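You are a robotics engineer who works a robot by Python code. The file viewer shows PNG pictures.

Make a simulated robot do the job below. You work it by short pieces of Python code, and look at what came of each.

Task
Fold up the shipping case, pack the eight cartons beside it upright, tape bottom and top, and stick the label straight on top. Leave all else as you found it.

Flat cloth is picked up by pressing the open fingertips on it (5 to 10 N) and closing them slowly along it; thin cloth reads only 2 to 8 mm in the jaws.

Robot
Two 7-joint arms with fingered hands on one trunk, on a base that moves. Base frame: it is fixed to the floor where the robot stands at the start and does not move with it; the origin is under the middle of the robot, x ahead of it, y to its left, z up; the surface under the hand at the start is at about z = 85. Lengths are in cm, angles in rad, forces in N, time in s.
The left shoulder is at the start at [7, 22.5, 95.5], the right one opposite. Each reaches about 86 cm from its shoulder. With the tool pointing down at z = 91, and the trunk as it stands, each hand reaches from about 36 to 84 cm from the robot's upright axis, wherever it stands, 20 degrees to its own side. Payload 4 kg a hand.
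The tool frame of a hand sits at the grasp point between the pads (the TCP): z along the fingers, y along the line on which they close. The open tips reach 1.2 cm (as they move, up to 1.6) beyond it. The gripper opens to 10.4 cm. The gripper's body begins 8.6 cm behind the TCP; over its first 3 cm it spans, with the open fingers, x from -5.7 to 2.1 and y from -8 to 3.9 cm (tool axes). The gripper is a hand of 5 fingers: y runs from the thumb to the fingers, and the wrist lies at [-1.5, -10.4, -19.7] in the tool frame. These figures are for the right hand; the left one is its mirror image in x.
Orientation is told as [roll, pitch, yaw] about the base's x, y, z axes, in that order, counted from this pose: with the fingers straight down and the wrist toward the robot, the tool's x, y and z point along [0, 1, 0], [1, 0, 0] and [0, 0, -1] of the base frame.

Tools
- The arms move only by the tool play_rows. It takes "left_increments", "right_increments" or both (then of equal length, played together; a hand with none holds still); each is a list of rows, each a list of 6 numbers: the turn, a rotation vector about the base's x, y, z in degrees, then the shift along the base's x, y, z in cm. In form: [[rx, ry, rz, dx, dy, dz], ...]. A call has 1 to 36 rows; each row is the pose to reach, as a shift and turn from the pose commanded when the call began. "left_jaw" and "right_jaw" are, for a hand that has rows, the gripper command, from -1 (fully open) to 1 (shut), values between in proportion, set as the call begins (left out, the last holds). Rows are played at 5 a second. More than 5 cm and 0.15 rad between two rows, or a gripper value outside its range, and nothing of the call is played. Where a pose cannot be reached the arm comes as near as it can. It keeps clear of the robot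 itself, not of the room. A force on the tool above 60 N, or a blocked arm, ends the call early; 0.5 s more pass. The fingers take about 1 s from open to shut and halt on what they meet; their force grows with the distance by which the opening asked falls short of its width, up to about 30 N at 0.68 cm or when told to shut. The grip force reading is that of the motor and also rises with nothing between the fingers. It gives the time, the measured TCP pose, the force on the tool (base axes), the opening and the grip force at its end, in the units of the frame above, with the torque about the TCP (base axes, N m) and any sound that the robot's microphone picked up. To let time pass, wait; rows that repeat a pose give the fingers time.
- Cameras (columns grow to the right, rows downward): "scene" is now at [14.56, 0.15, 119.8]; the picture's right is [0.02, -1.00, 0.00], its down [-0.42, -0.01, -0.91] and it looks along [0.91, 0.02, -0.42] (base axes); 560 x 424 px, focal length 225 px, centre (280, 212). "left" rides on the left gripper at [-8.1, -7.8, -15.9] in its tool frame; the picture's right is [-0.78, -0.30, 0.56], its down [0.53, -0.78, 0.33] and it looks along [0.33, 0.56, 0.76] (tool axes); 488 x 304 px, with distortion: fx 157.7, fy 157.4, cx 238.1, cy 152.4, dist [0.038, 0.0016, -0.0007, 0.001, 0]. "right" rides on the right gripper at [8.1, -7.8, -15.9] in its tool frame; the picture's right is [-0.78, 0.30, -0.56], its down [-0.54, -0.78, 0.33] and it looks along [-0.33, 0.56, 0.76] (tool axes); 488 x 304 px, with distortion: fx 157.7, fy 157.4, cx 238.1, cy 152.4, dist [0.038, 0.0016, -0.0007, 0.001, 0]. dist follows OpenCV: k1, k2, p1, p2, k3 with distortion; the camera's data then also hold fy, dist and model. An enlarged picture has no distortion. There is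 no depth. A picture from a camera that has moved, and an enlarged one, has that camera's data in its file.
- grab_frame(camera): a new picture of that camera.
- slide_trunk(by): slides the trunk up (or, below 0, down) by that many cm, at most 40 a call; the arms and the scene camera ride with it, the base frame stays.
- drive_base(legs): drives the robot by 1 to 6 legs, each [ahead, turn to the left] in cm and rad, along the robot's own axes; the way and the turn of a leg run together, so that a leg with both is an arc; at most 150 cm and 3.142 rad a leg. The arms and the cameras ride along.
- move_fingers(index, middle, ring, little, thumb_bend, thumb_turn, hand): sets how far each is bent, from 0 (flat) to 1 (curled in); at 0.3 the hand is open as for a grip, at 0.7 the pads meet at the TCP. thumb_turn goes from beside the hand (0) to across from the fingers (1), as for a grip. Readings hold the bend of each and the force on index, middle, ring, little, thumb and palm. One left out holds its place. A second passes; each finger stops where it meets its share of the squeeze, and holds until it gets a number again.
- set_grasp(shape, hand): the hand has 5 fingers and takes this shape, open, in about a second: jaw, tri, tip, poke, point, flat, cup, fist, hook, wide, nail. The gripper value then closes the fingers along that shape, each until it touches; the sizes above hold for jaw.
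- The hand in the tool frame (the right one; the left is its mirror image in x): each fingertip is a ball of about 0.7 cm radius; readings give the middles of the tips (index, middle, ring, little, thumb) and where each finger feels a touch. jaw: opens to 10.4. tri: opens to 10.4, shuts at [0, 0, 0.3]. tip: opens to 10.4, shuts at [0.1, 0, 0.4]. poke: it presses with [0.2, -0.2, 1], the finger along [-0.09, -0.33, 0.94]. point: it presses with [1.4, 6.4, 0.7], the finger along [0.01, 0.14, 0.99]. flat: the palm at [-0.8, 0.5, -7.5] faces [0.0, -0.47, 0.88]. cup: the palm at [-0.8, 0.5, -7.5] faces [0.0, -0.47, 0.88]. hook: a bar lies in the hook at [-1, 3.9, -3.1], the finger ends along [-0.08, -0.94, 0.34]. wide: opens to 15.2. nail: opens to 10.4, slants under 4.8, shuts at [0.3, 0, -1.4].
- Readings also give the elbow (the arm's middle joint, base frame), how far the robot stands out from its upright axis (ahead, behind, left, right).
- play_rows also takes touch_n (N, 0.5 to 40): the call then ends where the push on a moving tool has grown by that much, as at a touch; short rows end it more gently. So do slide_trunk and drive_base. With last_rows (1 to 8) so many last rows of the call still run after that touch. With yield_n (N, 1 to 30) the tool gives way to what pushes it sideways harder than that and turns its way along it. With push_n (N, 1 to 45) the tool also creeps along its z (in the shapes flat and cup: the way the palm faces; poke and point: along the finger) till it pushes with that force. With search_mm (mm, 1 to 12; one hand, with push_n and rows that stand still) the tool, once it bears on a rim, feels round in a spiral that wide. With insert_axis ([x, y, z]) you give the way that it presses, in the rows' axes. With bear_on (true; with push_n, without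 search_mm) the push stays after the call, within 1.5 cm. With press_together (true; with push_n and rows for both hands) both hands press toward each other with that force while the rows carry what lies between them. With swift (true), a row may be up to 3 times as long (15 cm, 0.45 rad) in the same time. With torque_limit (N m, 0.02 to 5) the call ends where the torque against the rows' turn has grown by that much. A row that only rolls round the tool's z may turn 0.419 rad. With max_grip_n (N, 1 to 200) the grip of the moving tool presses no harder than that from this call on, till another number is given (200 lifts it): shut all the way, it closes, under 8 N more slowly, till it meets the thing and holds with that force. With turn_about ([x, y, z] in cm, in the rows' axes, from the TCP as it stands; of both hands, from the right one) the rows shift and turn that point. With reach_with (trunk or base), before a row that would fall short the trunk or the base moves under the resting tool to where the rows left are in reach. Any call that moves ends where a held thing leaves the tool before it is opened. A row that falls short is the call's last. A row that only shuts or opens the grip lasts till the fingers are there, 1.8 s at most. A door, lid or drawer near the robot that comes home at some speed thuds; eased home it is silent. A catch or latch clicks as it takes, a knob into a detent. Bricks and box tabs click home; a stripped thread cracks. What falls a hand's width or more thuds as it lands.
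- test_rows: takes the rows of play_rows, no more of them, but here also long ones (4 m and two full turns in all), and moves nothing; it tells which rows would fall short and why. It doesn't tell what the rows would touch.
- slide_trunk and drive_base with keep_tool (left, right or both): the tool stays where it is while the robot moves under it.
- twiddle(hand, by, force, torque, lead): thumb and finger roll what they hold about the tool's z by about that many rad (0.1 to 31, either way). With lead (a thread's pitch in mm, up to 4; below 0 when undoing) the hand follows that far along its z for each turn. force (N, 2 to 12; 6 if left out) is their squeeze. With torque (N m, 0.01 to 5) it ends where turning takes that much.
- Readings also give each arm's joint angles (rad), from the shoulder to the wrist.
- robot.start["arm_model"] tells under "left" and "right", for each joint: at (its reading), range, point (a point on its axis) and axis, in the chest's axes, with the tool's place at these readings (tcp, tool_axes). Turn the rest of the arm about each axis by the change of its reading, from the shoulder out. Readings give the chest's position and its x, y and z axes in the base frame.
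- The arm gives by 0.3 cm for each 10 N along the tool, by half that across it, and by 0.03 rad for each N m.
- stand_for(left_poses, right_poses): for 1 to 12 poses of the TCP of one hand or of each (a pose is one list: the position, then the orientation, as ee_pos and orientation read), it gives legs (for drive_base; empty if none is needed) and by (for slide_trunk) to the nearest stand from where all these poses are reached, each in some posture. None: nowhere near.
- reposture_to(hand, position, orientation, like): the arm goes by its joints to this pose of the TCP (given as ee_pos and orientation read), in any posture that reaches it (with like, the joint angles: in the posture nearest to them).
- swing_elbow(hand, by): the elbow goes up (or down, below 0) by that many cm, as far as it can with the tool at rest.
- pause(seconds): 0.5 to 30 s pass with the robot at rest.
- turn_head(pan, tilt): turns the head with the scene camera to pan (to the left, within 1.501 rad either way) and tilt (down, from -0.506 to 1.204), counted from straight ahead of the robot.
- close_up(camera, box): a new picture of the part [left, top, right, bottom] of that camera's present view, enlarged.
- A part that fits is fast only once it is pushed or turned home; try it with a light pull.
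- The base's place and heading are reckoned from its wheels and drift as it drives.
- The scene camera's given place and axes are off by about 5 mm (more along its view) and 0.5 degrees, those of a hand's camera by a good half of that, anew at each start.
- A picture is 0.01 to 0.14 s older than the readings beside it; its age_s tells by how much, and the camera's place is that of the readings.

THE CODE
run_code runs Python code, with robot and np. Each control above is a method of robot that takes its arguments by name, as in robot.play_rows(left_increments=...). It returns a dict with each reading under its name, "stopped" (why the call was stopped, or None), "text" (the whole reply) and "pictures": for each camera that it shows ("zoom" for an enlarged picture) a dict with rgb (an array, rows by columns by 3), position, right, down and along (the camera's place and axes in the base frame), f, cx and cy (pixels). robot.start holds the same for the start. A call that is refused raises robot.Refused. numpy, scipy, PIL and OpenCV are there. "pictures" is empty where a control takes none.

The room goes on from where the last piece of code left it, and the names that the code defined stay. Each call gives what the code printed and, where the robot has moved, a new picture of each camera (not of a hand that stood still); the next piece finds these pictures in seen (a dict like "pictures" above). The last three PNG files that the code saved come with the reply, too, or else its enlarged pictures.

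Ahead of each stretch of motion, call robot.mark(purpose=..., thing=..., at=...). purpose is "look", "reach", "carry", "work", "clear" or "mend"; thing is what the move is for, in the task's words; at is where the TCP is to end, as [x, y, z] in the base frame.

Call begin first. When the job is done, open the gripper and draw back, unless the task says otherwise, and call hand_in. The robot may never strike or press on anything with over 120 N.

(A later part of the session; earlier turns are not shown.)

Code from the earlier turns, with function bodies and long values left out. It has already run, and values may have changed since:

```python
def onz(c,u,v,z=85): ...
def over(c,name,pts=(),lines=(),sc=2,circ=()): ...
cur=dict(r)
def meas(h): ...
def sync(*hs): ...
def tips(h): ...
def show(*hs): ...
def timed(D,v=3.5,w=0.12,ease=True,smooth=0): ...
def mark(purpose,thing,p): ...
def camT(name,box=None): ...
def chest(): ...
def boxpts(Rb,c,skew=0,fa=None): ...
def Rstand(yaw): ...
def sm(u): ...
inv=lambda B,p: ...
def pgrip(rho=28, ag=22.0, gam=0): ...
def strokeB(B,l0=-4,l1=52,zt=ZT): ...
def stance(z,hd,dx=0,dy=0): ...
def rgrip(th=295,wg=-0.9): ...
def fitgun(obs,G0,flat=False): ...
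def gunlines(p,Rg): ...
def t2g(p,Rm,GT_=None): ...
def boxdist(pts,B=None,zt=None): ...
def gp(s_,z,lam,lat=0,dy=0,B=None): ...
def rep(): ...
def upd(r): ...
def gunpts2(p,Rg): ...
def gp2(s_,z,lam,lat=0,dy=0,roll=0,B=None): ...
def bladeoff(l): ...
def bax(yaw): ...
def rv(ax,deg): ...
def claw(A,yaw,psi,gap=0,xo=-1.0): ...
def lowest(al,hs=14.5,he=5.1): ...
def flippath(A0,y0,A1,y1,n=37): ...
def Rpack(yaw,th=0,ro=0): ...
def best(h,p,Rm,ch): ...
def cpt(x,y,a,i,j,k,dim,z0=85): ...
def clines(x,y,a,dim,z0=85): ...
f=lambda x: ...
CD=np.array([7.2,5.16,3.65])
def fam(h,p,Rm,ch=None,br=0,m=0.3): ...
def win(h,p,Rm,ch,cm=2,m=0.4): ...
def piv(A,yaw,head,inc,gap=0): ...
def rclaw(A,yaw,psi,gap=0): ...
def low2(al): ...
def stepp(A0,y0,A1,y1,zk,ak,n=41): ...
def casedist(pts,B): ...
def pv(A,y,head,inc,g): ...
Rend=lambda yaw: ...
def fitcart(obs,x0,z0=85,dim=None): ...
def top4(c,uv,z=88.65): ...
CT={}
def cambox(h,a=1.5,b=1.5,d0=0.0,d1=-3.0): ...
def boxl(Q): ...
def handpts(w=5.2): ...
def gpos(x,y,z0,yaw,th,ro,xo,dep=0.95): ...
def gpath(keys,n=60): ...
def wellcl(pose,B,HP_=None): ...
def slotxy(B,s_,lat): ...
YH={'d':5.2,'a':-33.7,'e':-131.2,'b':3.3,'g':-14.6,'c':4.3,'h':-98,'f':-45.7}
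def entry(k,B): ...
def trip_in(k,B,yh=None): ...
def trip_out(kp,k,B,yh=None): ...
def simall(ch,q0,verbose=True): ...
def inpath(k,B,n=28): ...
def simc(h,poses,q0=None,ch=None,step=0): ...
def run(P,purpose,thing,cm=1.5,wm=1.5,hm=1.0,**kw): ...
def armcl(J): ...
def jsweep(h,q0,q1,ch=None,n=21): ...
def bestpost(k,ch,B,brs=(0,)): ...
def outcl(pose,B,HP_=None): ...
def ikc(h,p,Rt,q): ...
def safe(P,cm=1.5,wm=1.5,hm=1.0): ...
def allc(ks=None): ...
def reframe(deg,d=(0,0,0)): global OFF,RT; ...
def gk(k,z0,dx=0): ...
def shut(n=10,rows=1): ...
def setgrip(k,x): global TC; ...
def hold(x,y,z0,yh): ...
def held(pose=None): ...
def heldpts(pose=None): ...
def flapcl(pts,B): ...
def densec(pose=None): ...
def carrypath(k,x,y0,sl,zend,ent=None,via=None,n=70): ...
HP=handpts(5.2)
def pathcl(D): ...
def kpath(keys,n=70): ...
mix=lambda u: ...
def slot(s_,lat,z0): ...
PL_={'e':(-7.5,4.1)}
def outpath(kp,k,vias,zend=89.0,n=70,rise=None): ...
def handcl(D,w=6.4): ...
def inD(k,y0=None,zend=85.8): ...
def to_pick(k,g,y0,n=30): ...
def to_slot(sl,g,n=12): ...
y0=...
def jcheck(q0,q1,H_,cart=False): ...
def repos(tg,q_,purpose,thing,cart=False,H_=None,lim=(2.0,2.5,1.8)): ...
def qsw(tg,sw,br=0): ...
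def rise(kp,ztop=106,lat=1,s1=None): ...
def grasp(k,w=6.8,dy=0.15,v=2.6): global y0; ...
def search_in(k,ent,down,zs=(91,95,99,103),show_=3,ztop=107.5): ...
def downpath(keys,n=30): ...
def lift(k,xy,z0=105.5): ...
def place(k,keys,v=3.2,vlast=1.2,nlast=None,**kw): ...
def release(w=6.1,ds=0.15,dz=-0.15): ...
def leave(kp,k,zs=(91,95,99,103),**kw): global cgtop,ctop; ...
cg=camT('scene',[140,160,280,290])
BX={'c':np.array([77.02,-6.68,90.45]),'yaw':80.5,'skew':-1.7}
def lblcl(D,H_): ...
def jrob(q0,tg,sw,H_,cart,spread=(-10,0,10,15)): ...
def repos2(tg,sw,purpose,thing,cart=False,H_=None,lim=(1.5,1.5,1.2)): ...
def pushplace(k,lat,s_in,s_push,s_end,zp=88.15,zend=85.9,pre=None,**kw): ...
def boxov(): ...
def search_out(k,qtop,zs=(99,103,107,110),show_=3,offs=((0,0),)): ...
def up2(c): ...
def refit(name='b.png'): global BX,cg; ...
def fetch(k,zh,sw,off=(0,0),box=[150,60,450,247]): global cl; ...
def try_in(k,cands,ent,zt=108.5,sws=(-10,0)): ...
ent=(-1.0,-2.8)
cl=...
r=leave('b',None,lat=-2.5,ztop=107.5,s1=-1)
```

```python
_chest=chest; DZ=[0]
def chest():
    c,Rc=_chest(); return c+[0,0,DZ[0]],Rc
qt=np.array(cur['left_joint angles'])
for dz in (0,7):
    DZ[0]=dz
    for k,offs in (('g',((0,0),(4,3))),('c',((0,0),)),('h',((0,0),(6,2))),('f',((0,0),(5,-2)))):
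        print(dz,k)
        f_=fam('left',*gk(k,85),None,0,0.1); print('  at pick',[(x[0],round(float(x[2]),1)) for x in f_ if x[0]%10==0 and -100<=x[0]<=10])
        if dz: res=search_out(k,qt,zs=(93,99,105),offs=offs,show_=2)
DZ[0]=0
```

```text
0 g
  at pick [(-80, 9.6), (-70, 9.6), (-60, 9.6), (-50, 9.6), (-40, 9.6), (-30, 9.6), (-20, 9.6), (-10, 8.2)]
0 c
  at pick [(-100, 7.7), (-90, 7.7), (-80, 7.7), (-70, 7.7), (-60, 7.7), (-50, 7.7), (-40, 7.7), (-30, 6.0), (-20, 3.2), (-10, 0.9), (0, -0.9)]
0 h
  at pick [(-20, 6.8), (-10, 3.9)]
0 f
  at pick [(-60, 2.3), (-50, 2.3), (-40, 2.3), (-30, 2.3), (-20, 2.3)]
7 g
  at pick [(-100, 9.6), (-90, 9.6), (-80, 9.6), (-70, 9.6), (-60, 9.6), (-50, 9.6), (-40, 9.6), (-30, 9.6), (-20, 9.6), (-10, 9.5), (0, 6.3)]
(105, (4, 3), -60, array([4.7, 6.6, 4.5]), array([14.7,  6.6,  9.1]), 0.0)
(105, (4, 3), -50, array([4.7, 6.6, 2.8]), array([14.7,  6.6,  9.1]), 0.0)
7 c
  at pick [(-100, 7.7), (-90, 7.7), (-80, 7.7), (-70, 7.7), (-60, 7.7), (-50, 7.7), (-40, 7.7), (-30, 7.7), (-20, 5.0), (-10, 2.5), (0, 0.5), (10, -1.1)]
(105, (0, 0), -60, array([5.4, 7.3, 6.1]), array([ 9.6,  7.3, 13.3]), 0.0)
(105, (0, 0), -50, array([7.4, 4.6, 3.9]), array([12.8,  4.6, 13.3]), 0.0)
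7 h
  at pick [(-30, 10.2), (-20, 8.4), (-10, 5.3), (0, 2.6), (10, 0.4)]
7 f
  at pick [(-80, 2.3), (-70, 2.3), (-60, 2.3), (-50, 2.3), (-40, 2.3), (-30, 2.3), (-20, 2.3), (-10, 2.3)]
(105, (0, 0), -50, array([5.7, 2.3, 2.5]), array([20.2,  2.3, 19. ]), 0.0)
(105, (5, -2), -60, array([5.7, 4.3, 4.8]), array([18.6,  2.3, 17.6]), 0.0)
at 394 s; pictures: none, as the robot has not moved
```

```python
mark('reach','carton',meas('left')[0]+[0,0,7])
r=upd(robot.slide_trunk(by=7)); sync(); show(); print(chest()[0])
YH['g']=-14.6
r=fetch('g',104,-60,off=(4,3),box=[190,100,430,250])
```

```text
l p [ 78.86  -5.85 117.68] err [0. 0. 0.] 0.0deg F [ 0.17 -0.23  0.  ] w 6.2 ff [0.1, 0.0, 0.0, 0.1, 0.0, 0.0] el [ 54.77  23.65 134.55] q [1.461, 0.935, -1.382, 1.747, 1.068, -1.346, 0.953]
r p [ 59.49 -50.   106.92] err [0. 0. 0.] 0.0deg F [0.  0.  0.3] w 6.01 ff [0.0, 0.0, 0.0, 0.0, 0.1, 0.1] el [ 16.42 -66.67 121.15] q [0.534, 0.991, -0.721, 1.581, 1.965, -1.026, 2.182]
[ 13.77 -13.89 136.93]
spread card/wall/flap [4.4 6.6 3.1]
joint path card/wall/flap [4.4 6.6 5.6]
l p [ 48.93  23.07 107.11] err [-0.02  0.03  0.05] 0.1deg F [-0.24 -0.27  0.5 ] w 6.2 ff [0.0, 0.0, 0.1, 0.0, 0.0, 0.0] el [ 18.67  21.02 108.56] q [-0.452, 0.333, 1.189, 2.234, 1.229, -1.827, -0.286]
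took 4.6 []
asked [-0.41  0.31  1.19  2.23  1.19 -1.86 -0.31]
3 corners
fit [80.35 -7.8  90.45 76.94 -1.73  0.    0.    0.36 -0.17  0.36] res 27.1
moved [-2.77  0.68] -4.3
at 401 s; pictures: scene, right, left, a.png, b.png
```

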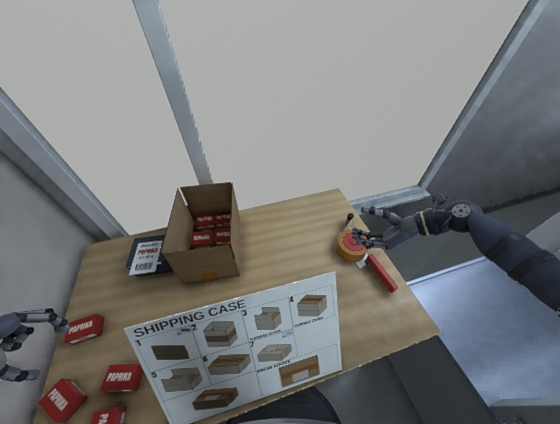

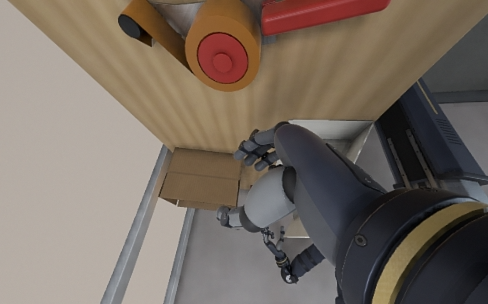

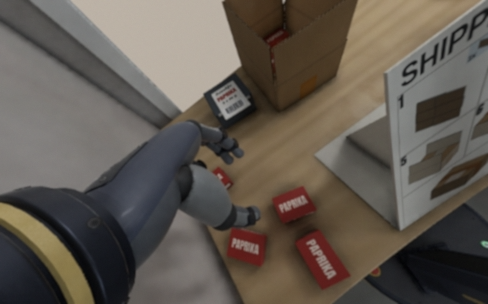

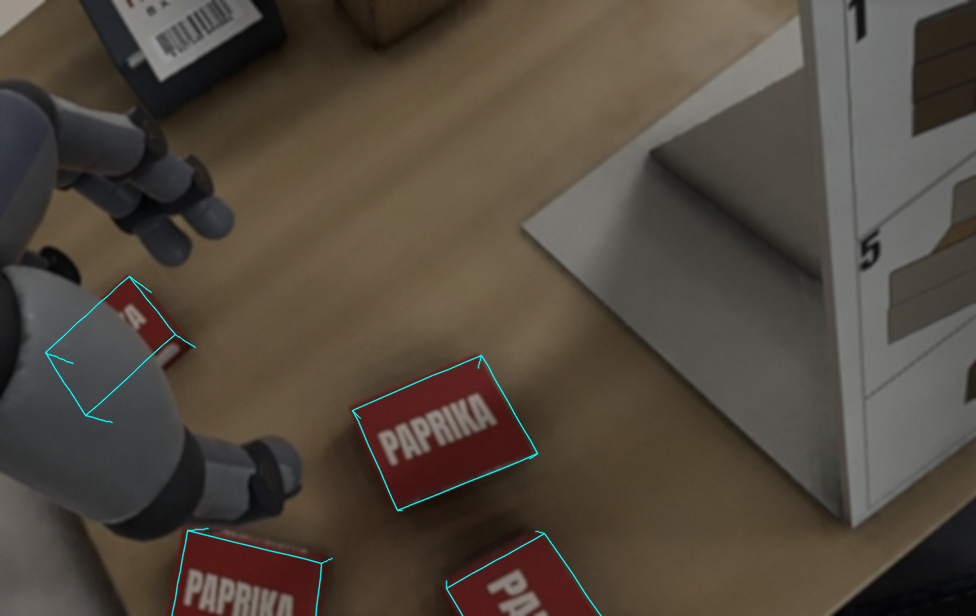

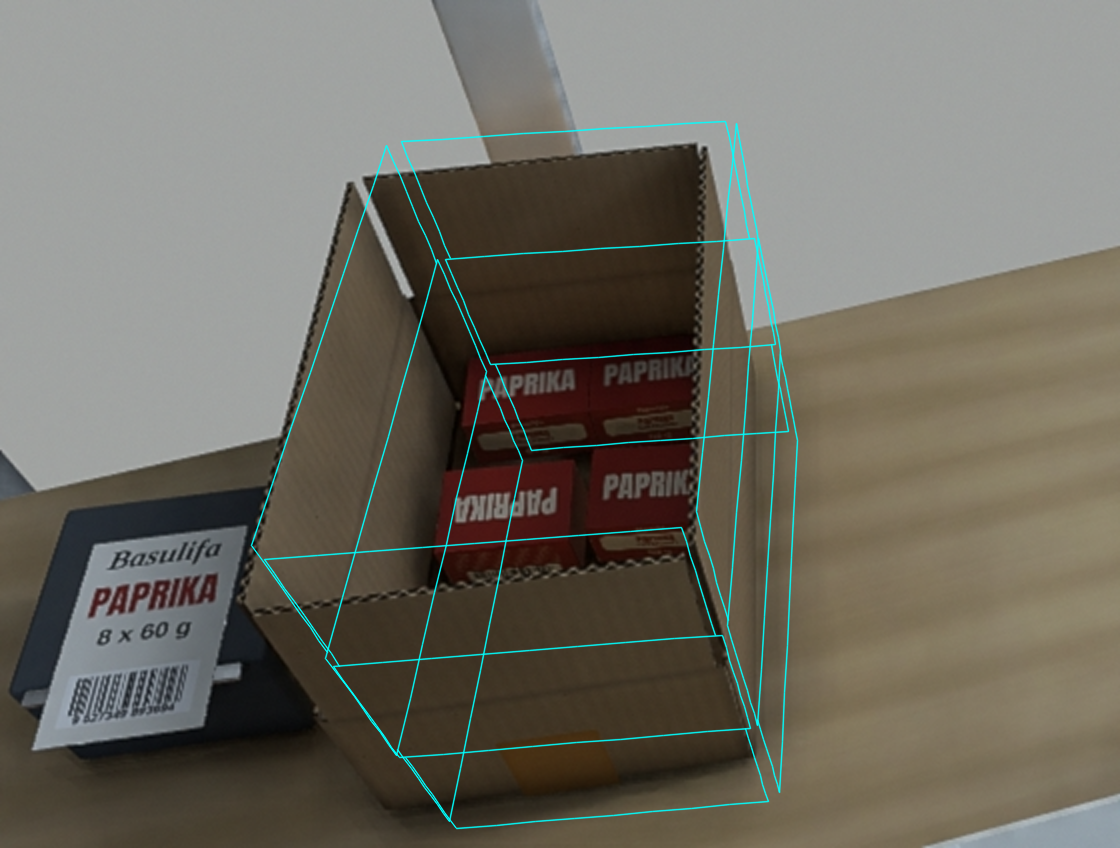

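```python
BX={'c':np.array([77.72,-6.71,90.45]),'yaw':81.28,'skew':-1.7}
REF=cg; REFP=[(('y-',1,-1,'t'),348,184),(('y+',1,-1,'t'),708,147),(('y-',1,1,'t'),237,594),(('y+',1,1,'t'),699,538),(('y+',-1,1,'w'),753,753),(('y+',1,1,'w'),726,655),(('x+',1,1,'t'),686,556),(('x+',1,-1,'t'),252,614)]
refit()
print([inv(BX,onz(cg,u/2,w/2,89.55))[:2] for u,w in ((471,361),(589,349),(591,410),(461,424),(594,454),(587,530),(444,471),(574,459),(571,536),(434,549))])
r=grasp('g',w=6.6,dy=0.2,v=3)
cl=camT('left',[150,60,400,220]); over(cl,'a.png',lines=boxl(heldpts()))
ent=(2.0,2.0)
try_in('g',(((48,22),103),((52,22),106),((56,21),108)),ent)
```

```text
8 corners
fit [78.44 -6.74 90.45 80.42 -1.73  0.    0.    0.36 -0.17  0.36] res 2.7
moved [-0.71 -0.08] -0.9
[array([-12.54,  -7.21]), array([-12.63,  -0.21]), array([-7.82,  0.25]), array([-7.7 , -7.19]), array([-4.54,  0.64]), array([0.67, 0.62]), array([-4.37, -7.72]), array([-4.32, -0.47]), array([ 0.96, -0.22]), array([ 0.9 , -7.54])]
left 0.1 card/wall/hand/err (15.1, 6.9, 9.0, 0.0) q_end [-0.51 -0.03  0.97  1.98  0.97 -1.43 -0.76] 
l p [45.18 19.93 88.2 ] err [ 0.04 -0.06  0.04] 0.2deg F [0.58 0.52 0.5 ] w 6.62 ff [0.0, 0.0, 0.1, 0.0, 0.0, 0.0] el [  9.23  19.27 112.59] q [-0.764, 0.199, 0.747, 1.967, 1.141, -1.115, -0.583]
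l p [45.16 19.94 88.25] err [ 0.02 -0.04  0.09] 0.2deg F [0.47 0.44 0.5 ] w 4.59 ff [5.5, 6.1, 0.0, 0.0, 11.7, 0.0] el [  9.23  19.27 112.59] q [-0.766, 0.199, 0.747, 1.969, 1.141, -1.117, -0.583]
grip 14.2 4.59 [[-0.85, 2.88, 0.43], [0.94, 2.89, 0.36], [-0.06, -3.17, 0.33]]
shift 0.09 depth [0.84 1.24 0.43]
TC [0.17 1.06 3.25] yh -14.584443910731244
(48, 22) 103 (17.5, 6.6, 9.1, 0.0) [array([ 6.6,  6.6, -0.8]), array([ 5.2,  6.6, -0.3])]
(52, 22) 106 (17.5, 5.2, 9.1, 0.0) [array([8.6, 5.2, 0.4]), array([8.3, 5.2, 1. ])]
(56, 21) 108 (17.5, 3.6, 9.1, 0.0) [array([10.7,  3.6,  1.9]), array([10.5,  3.6,  2.6])]
at 404 s; pictures: scene, left, b.png, a.png
```

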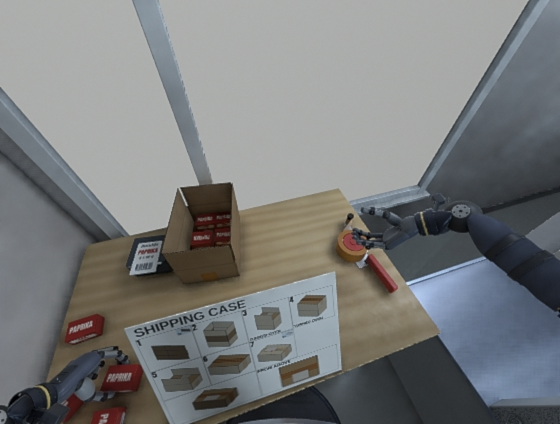

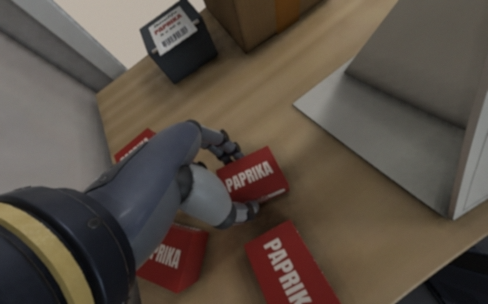

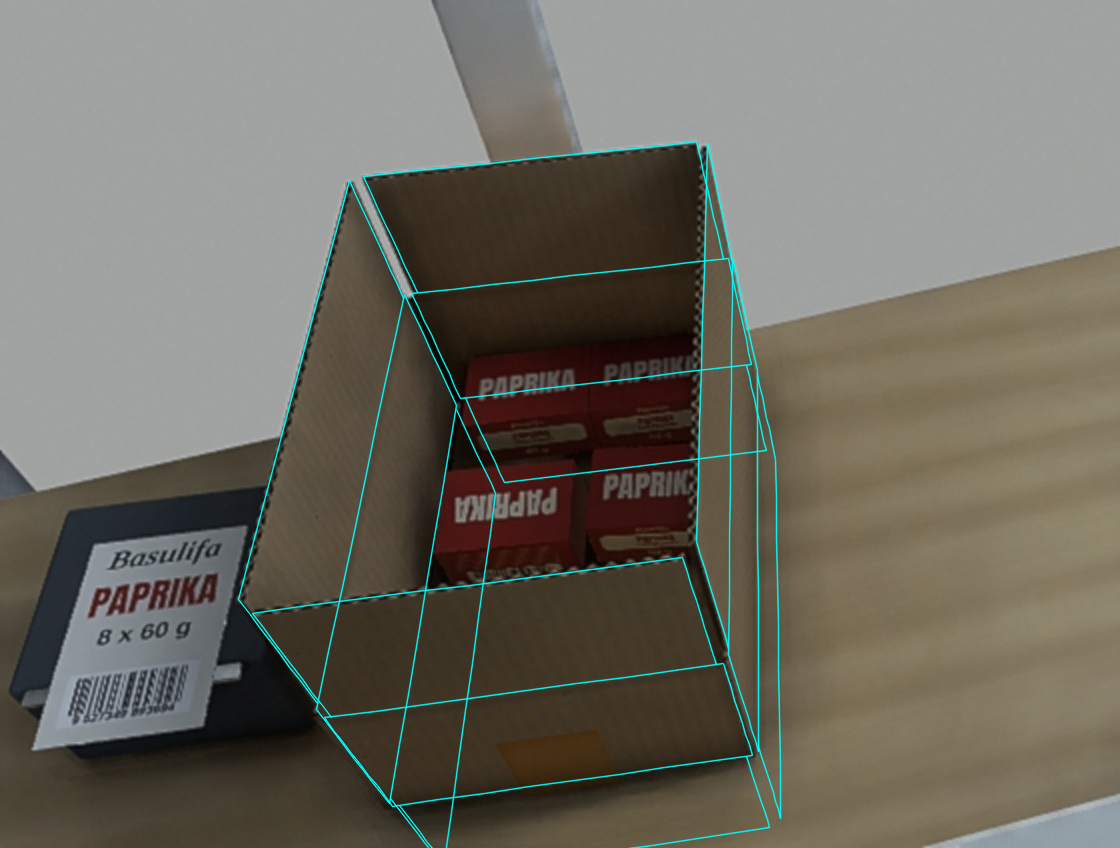

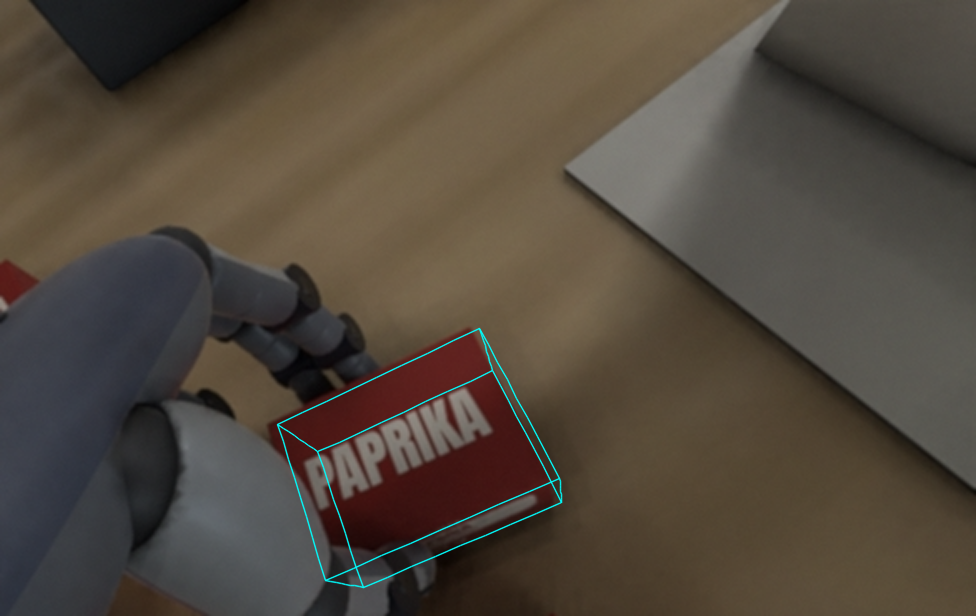

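```python
PL_.update({'e':(-10.2,3.7),'a':(-10.2,-3.7),'d':(-1.9,4.2),'b':(-1.8,-4.0)})
r=lift('g',(57,20.5),108.5)
if r is not None and not r['stopped']: r=repos2(slot(*ent,109),0,'carry','carton into the case',True,HP)
if r is not None and not r['stopped']:
    r=pushplace('g',4.2,4.1,0.25,2.5,zp=88.35,pre=[(2.6,3.1,100),(3.9,4.2,92.5)]); PL_['d']=(-5.0,4.2)
    cl=camT('left',[150,60,400,220]); over(cl,'a.png',lines=boxov())
```

```text
lift flap 14.8
left 0.1 card/wall/hand/err (17.9, 3.3, 9.5, 0.0) q_end [-0.59  0.76  1.    2.13  1.36 -1.52  0.03] 
l p [ 57.45  21.6  111.81] err [0.02 0.12 0.06] 0.1deg F [ 0.24  0.98 -0.9 ] w 4.55 ff [7.0, 6.9, 0.0, 0.0, 13.9, 0.0] el [ 22.83  32.15 117.55] q [-0.611, 0.771, 1.012, 2.135, 1.377, -1.508, 0.038]
spread card/wall/flap [11.1  3.   3.1]
joint path card/wall/flap [11.3  3.   3.5]
l p [ 76.63  -7.36 112.3 ] err [0.08 0.02 0.05] 0.4deg F [ 0.1   0.69 -0.6 ] w 4.48 ff [6.1, 7.8, 0.0, 0.0, 14.0, 0.0] el [ 52.36  26.69 133.07] q [1.335, 1.049, -1.426, 1.815, 1.115, -1.014, 1.073]
took 4.4 []
asked [ 1.42  1.05 -1.53  1.81  1.13 -0.98  1.09]
flap [5.5, 3.3, 2.7, 2.4, 2.0, 1.6, 1.2, 1.2, 1.2, 1.0] [0.8, 1.2, 1.2, 1.2] [1.2, 1.2, 1.2, 1.2]
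left 0.1 card/wall/hand/err (9.4, 8.6, 18.5, 0.0) q_end [ 0.96  0.81 -1.56  1.46  0.7  -0.61  1.27] 
l p [75.53 -9.46 89.75] err [-0.22  0.02  0.6 ] 0.8deg F [-5.5   3.21  8.8 ] w 4.48 ff [5.1, 21.3, 0.0, 0.0, 15.2, 0.0] el [ 52.46  21.61 123.26] q [0.969, 0.82, -1.56, 1.475, 0.675, -0.611, 1.3]
carton at [2.55 4.23] 86.5011501704528
at 415 s; pictures: scene, left, a.png
```

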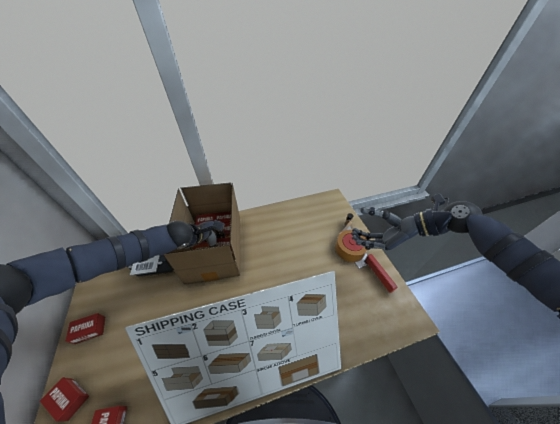

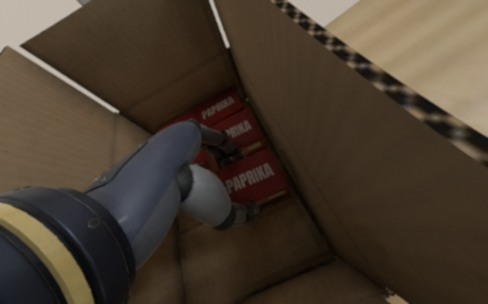

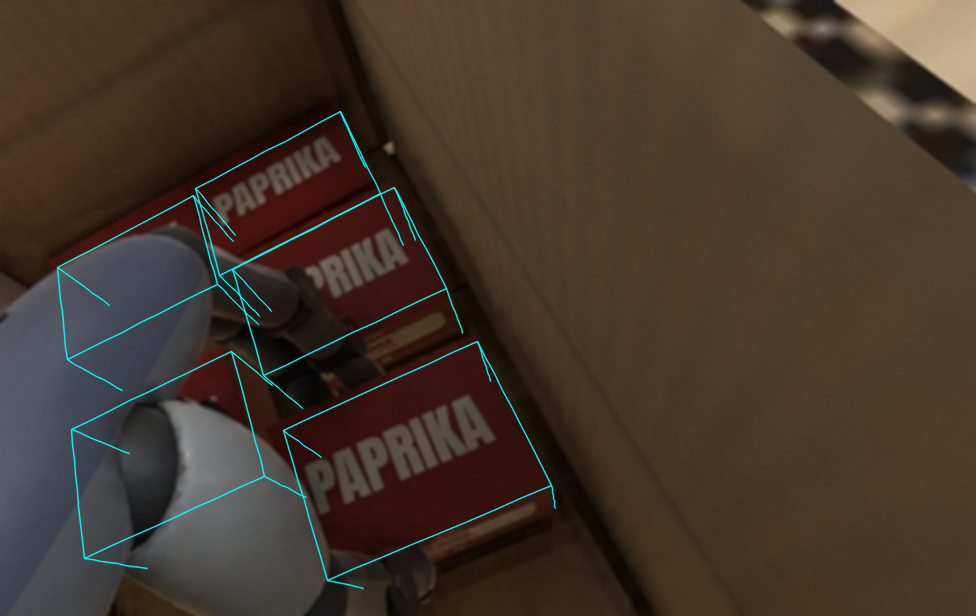

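```python
import inspect
c1=camT('left',[130,50,430,237]); over(c1,'a.png',lines=boxov())
c2=camT('scene',[140,130,280,290]); over(c2,'b.png',lines=boxpts(Rstand(BX['yaw']),BX['c'],BX['skew'])[1])
show('left'); print([inv(BX,t).round(2) for t in tips('left')]); print(inv(BX,held()[0]))
```

```text
l p [75.53 -9.46 89.75] err [-0.22  0.02  0.6 ] 0.8deg F [-5.5   3.21  8.8 ] w 4.48 ff [5.1, 21.3, 0.0, 0.0, 15.2, 0.0] el [ 52.46  21.61 123.26] q [0.969, 0.82, -1.56, 1.475, 0.675, -0.611, 1.3]
[array([-0.24,  4.18, -1.12]), array([-0.24,  2.42, -1.41]), array([ 2.29, -1.  ,  4.99]), array([ 2.51, -2.25,  5.27]), array([ 5.78,  3.12, -0.76])]
[ 2.55  4.23 -3.95]
at 415 s; pictures: a.png, b.png
```

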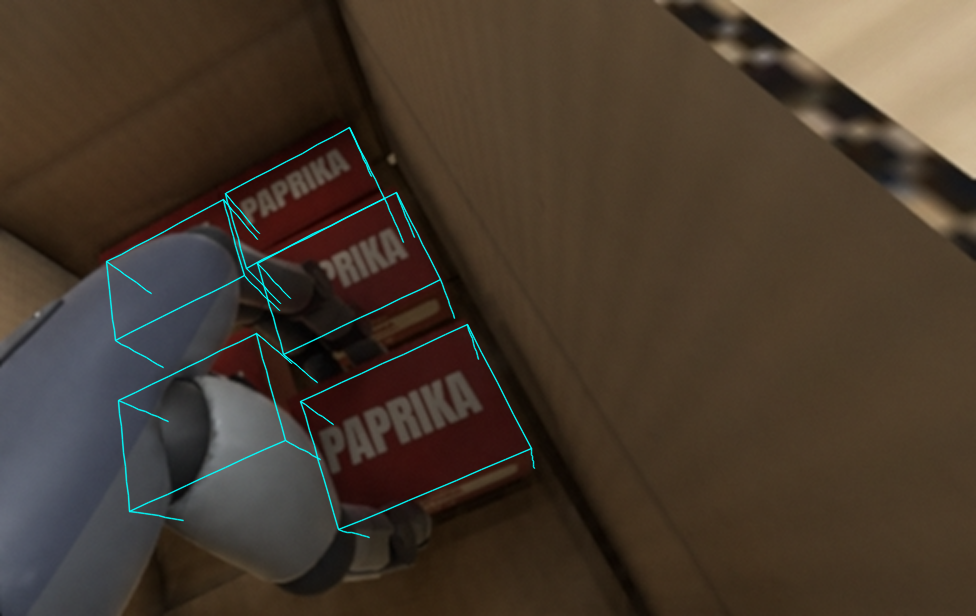

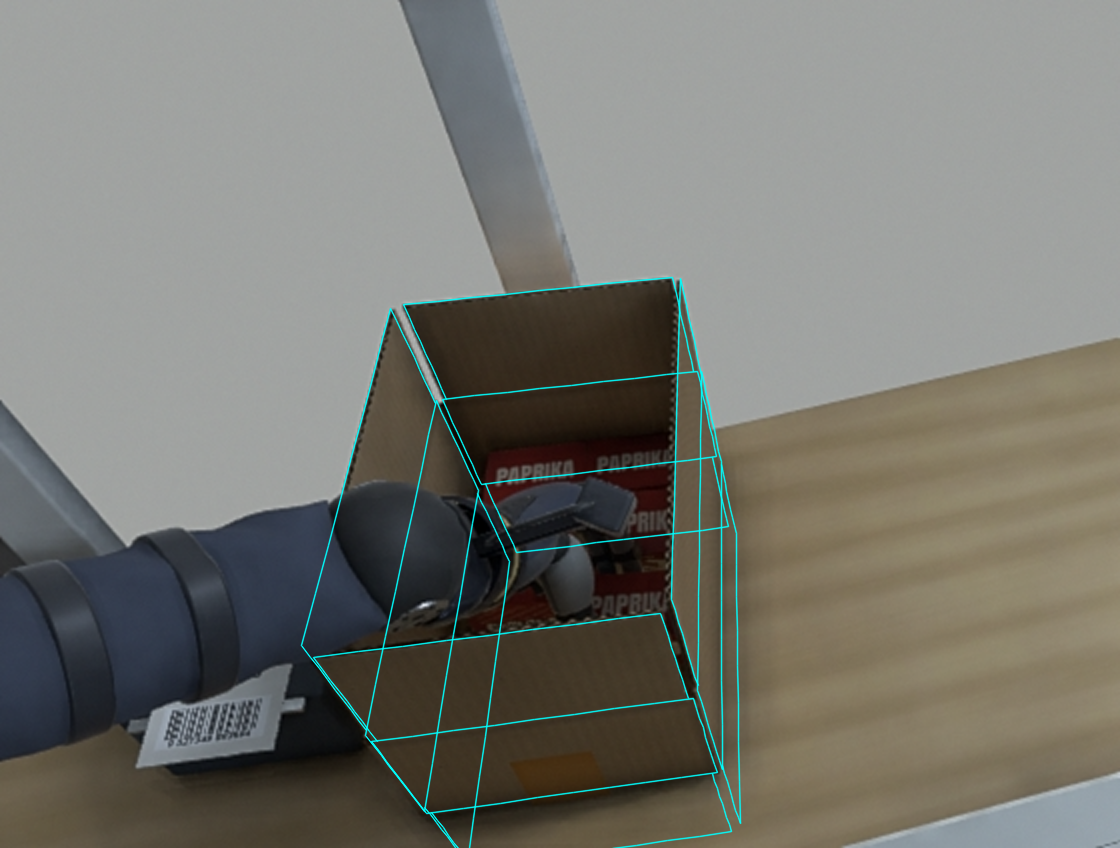

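```python
print(cur['text'])
c3=camT('left',[215,130,305,186]); over(c3,'a.png')
c4=camT('scene'); over(c4,'b.png',lines=allc(['c','h','f']))
```

```text
time: 414.7
left_ee_pos: [76.22, 1.52, 89.75]
left_orientation: [-0.266, 0.072, -0.04]
left_contact_force: [-5.9, 2.4, 8.8]
left_torque: [0.09, -0.4, 0.08]
left_width: 4.48
left_grip_force: 13.9
left_shape: tri
left_bend: [0.54, 0.55, 1.0, 1.0, 0.53, 1.0]
left_finger forces: [5.1, 21.3, 0.0, 0.0, 15.2, 0.0]
left_fingertips: [[-0.88, 2.69, 0.47], [0.89, 2.68, 0.29], [2.52, -0.35, -6.57], [3.66, -0.61, -7.16], [0.07, -3.36, 0.29]]
left_touch: [[-0.83, 2.32, 0.36], [1.14, 4.41, -0.09], -, -, [0.04, -2.87, 0.34]]
left_joint angles: [0.969, 0.82, -1.56, 1.475, 0.675, -0.611, 1.3]
left_elbow: [48.97, 28.99, 123.26]
right_ee_pos: [65.93, -40.89, 107.09]
right_orientation: [-1.58, 1.332, 2.565]
right_contact_force: [-0.3, -0.7, 0.1]
right_torque: [-0.01, 0.02, -0.04]
right_width: 6.01
right_grip_force: 0.1
right_shape: wide
right_bend: [0.47, 0.46, 0.47, 0.47, 0.48, 1.0]
right_finger forces: [0.0, 0.1, 0.1, 0.0, 0.1, 0.0]
right_fingertips: [[0.61, 3.67, 0.45], [-1.19, 3.77, 0.44], [-2.67, 3.83, 0.06], [-4.13, 3.77, -1.12], [0.06, -3.73, 0.32]]
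right_joint angles: [0.534, 0.993, -0.721, 1.58, 1.965, -1.026, 2.182]
right_elbow: [25.78, -63.21, 120.93]
left joints allow a turn about the tool's z of: [0.349, -2.094]
trunk travel left (down, up): [-86.2, 7.8]
robot x, y, heading: [15.47, -11.55, -0.154]
stands out: [64.2, 27.0, 51.9, 57.1]
chest position: [15.43, -11.7, 137.04]
chest axes: [[0.9879, -0.1548, 0.0025], [0.1548, 0.988, 0.0006], [-0.0025, -0.0003, 1.0]]
head pan, tilt: [0.002, 0.848]
stops so far: 3
at 415 s; pictures: a.png, b.png
```

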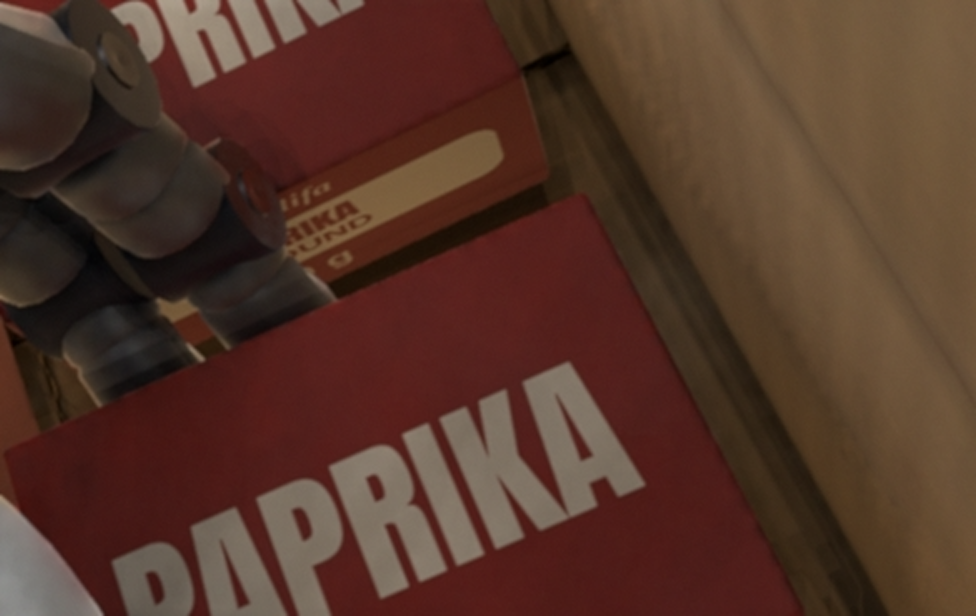

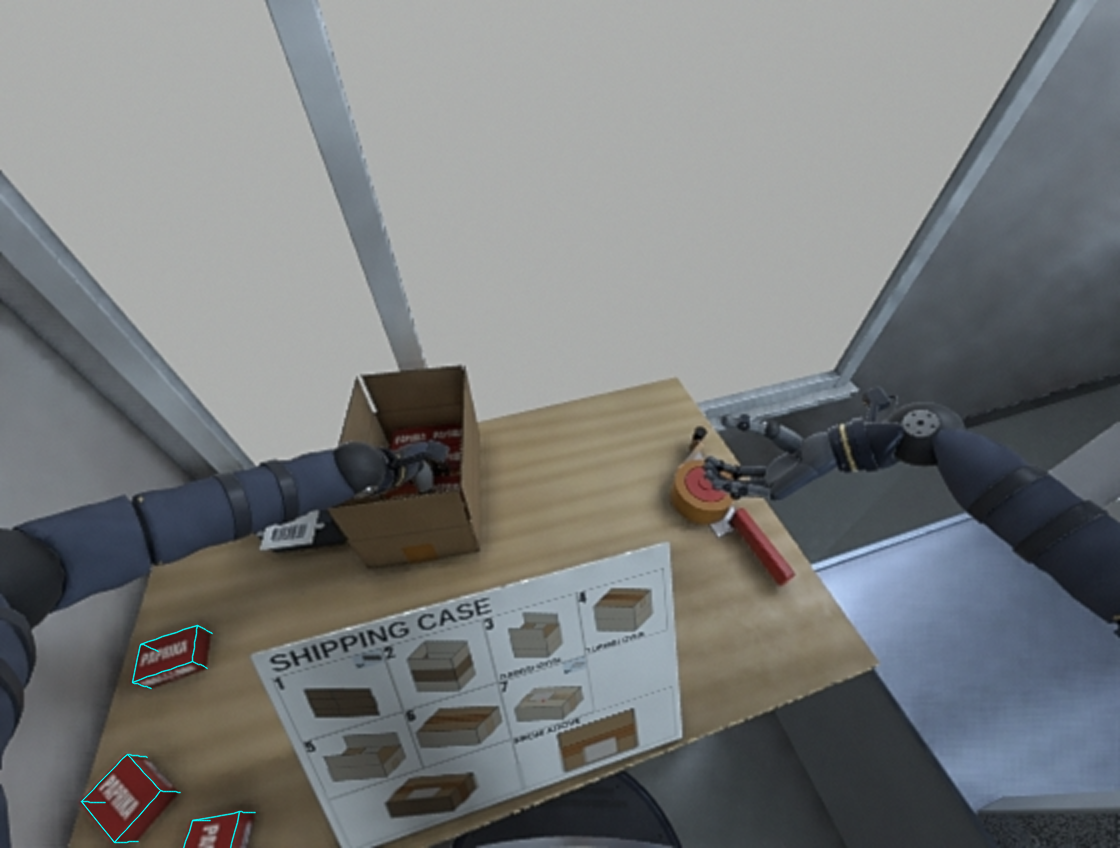

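```python
D=[slot(2.95,4.2,86.45),slot(3.1,4.2,86.2),slot(3.1,4.2,86.0)]
r=run({'left':D},'mend','carton into the case',wm=2.5)
print('carton at',inv(BX,held()[0])[:2],held()[0][2]); print(cur['left_touch'])
c3=camT('left',[190,110,340,204]); PL_['g']=(3.1,4.2); over(c3,'a.png',lines=boxov())
```

```text
left 0.1 card/wall/hand/err (9.1, 13.7, 19.9, 0.0) q_end [ 0.96  0.81 -1.57  1.46  0.69 -0.61  1.29] 
l p [75.31 -9.42 89.3 ] err [ 0.14 -0.05  0.05] 0.2deg F [ 0.24 -0.44  0.4 ] w 4.4 ff [6.2, 7.0, 0.0, 0.1, 13.0, 0.0] el [ 52.37  21.73 123.45] q [0.963, 0.826, -1.56, 1.487, 0.679, -0.618, 1.299]
carton at [2.83 4.23] 86.05228621621679
[[-0.91, 2.27, 0.51], [0.84, 2.4, 0.37], None, None, [0.04, -2.83, 0.27]]
at 416 s; pictures: scene, left, a.png
```

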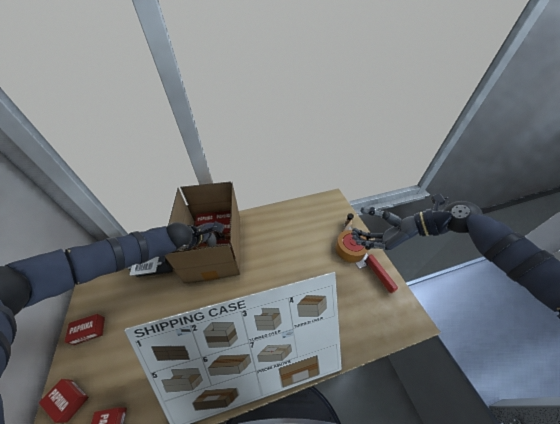

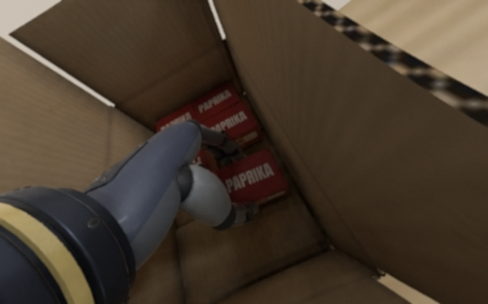

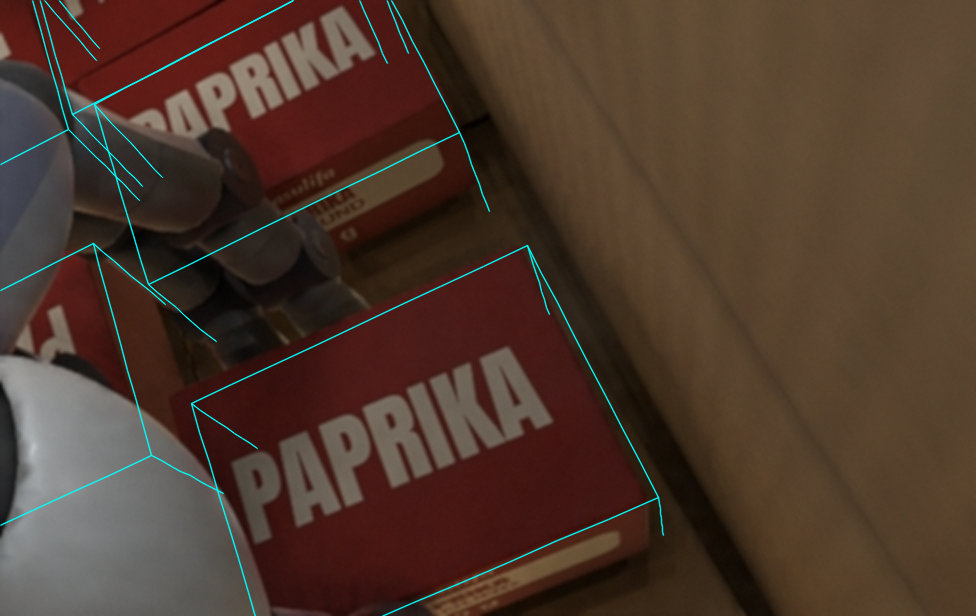

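```python
def leave(kp,k,zs=(91,95,99,103),rel=(6.0,0.3,-0.05),offs=((0,0),),**kw):
    r=release(*rel); show('left'); D=rise(kp,**kw); print('rise flap',min(handcl(D)))
    r=run(timed({'left':D},v=4.2,w=0.14),'clear','carton',wm=2.5)
    if r is None or r['stopped']: return None
    global ctop,cgtop
    ctop=camT('left',[130,50,430,237]); over(ctop,'a.png',lines=[l for j in PL_ for l in clines(*slotxy(BX,*PL_[j]),BX['yaw']-1,CD,85.8)])
    cgtop=camT('scene',[140,130,280,290]); over(cgtop,'b.png',lines=boxpts(Rstand(BX['yaw']),BX['c'],BX['skew'])[1])
    return search_out(k,np.array(cur['left_joint angles']),zs,show_=3,offs=offs) if k else r
PL_['g']=(3.0,4.2)
res=leave('g','c',zs=(101,105,108),ztop=107.5)
```

```text
l p [75.02 -9.34 89.25] err [ 0.15 -0.02  0.05] 0.3deg F [-0.44 -0.24  0.3 ] w 5.85 ff [0.0, 0.0, 0.0, 0.0, 0.1, 0.1] el [ 52.15  21.76 123.08] q [0.956, 0.831, -1.559, 1.496, 0.668, -0.62, 1.307]
rise flap 0.0
left 0.1 card/wall/hand/err (9.8, 7.6, 19.2, 0.0) q_end [ 1.33  1.08 -1.47  1.83  1.1  -0.96  1.07] 
l p [ 76.19  -6.31 110.42] err [ 0.12 -0.06 -0.14] 0.3deg F [-0.28  0.14  0.  ] w 6.02 ff [0.1, 0.1, 0.0, 0.0, 0.1, 0.0] el [ 51.71  27.54 132.93] q [1.34, 1.084, -1.477, 1.833, 1.105, -0.967, 1.08]
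(101, (0, 0), -60, array([6. , 7.3, 3.8]), array([ 9.4,  7.3, 13.3]), 0.0)
(101, (0, 0), -70, array([3.4, 7.3, 4.1]), array([ 5.8,  7.3, 13.3]), 0.0)
(105, (0, 0), -70, array([4.8, 7.3, 4.1]), array([ 6.1,  7.3, 13.3]), 0.0)
at 419 s; pictures: scene, left, a.png, b.png
```

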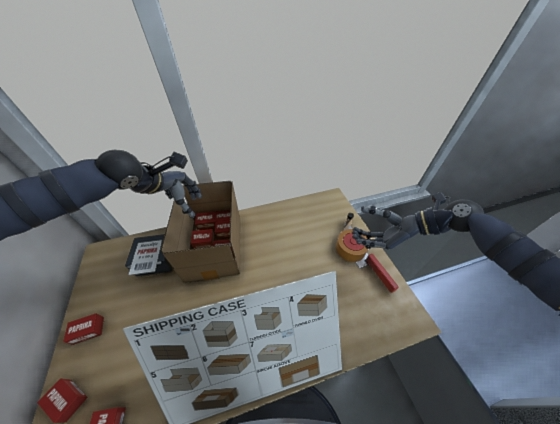

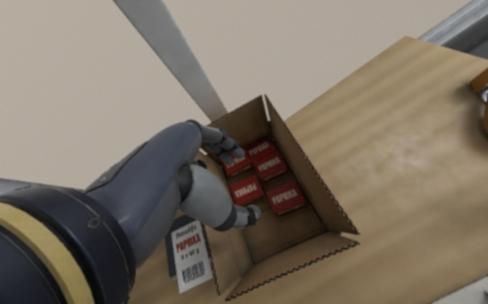

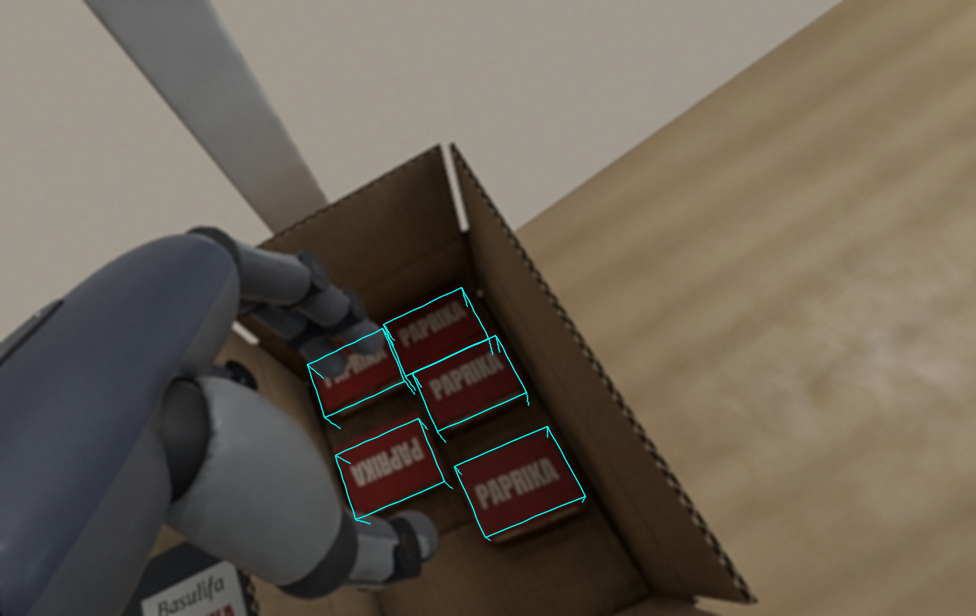

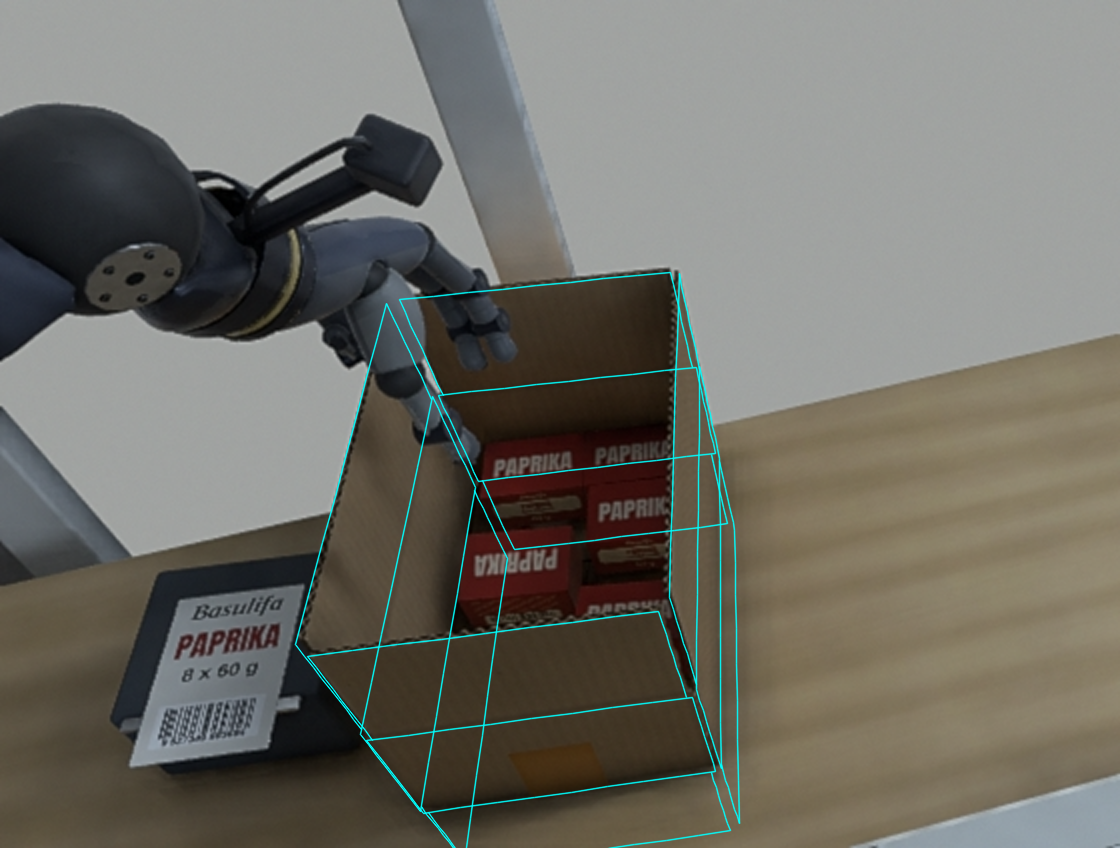

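```python
r=fetch('c',101,-60); print(CT['c'])
```

```text
spread card/wall/flap [6.  7.3 2.9]
joint path card/wall/flap [8.3 7.3 4.1]
l p [ 60.23  29.76 104.13] err [-0.02  0.12  0.08] 0.5deg F [-0.24  0.44  0.7 ] w 6.02 ff [0.1, 0.0, 0.1, 0.0, 0.0, 0.1] el [ 25.38  23.26 108.94] q [-0.281, 0.476, 0.918, 2.04, 0.712, -1.595, -0.131]
took 4.4 []
asked [-0.26  0.47  0.92  2.05  0.7  -1.62 -0.13]
8 corners
fit [78.48 -6.96 90.45 80.06 -1.73  0.    0.    0.36 -0.17  0.36] res 22.6
moved [-0.08  0.21] -0.4
[60.1  31.23 94.33  7.22  4.97 -0.62]
at 423 s; pictures: scene, left, a.png, b.png
```

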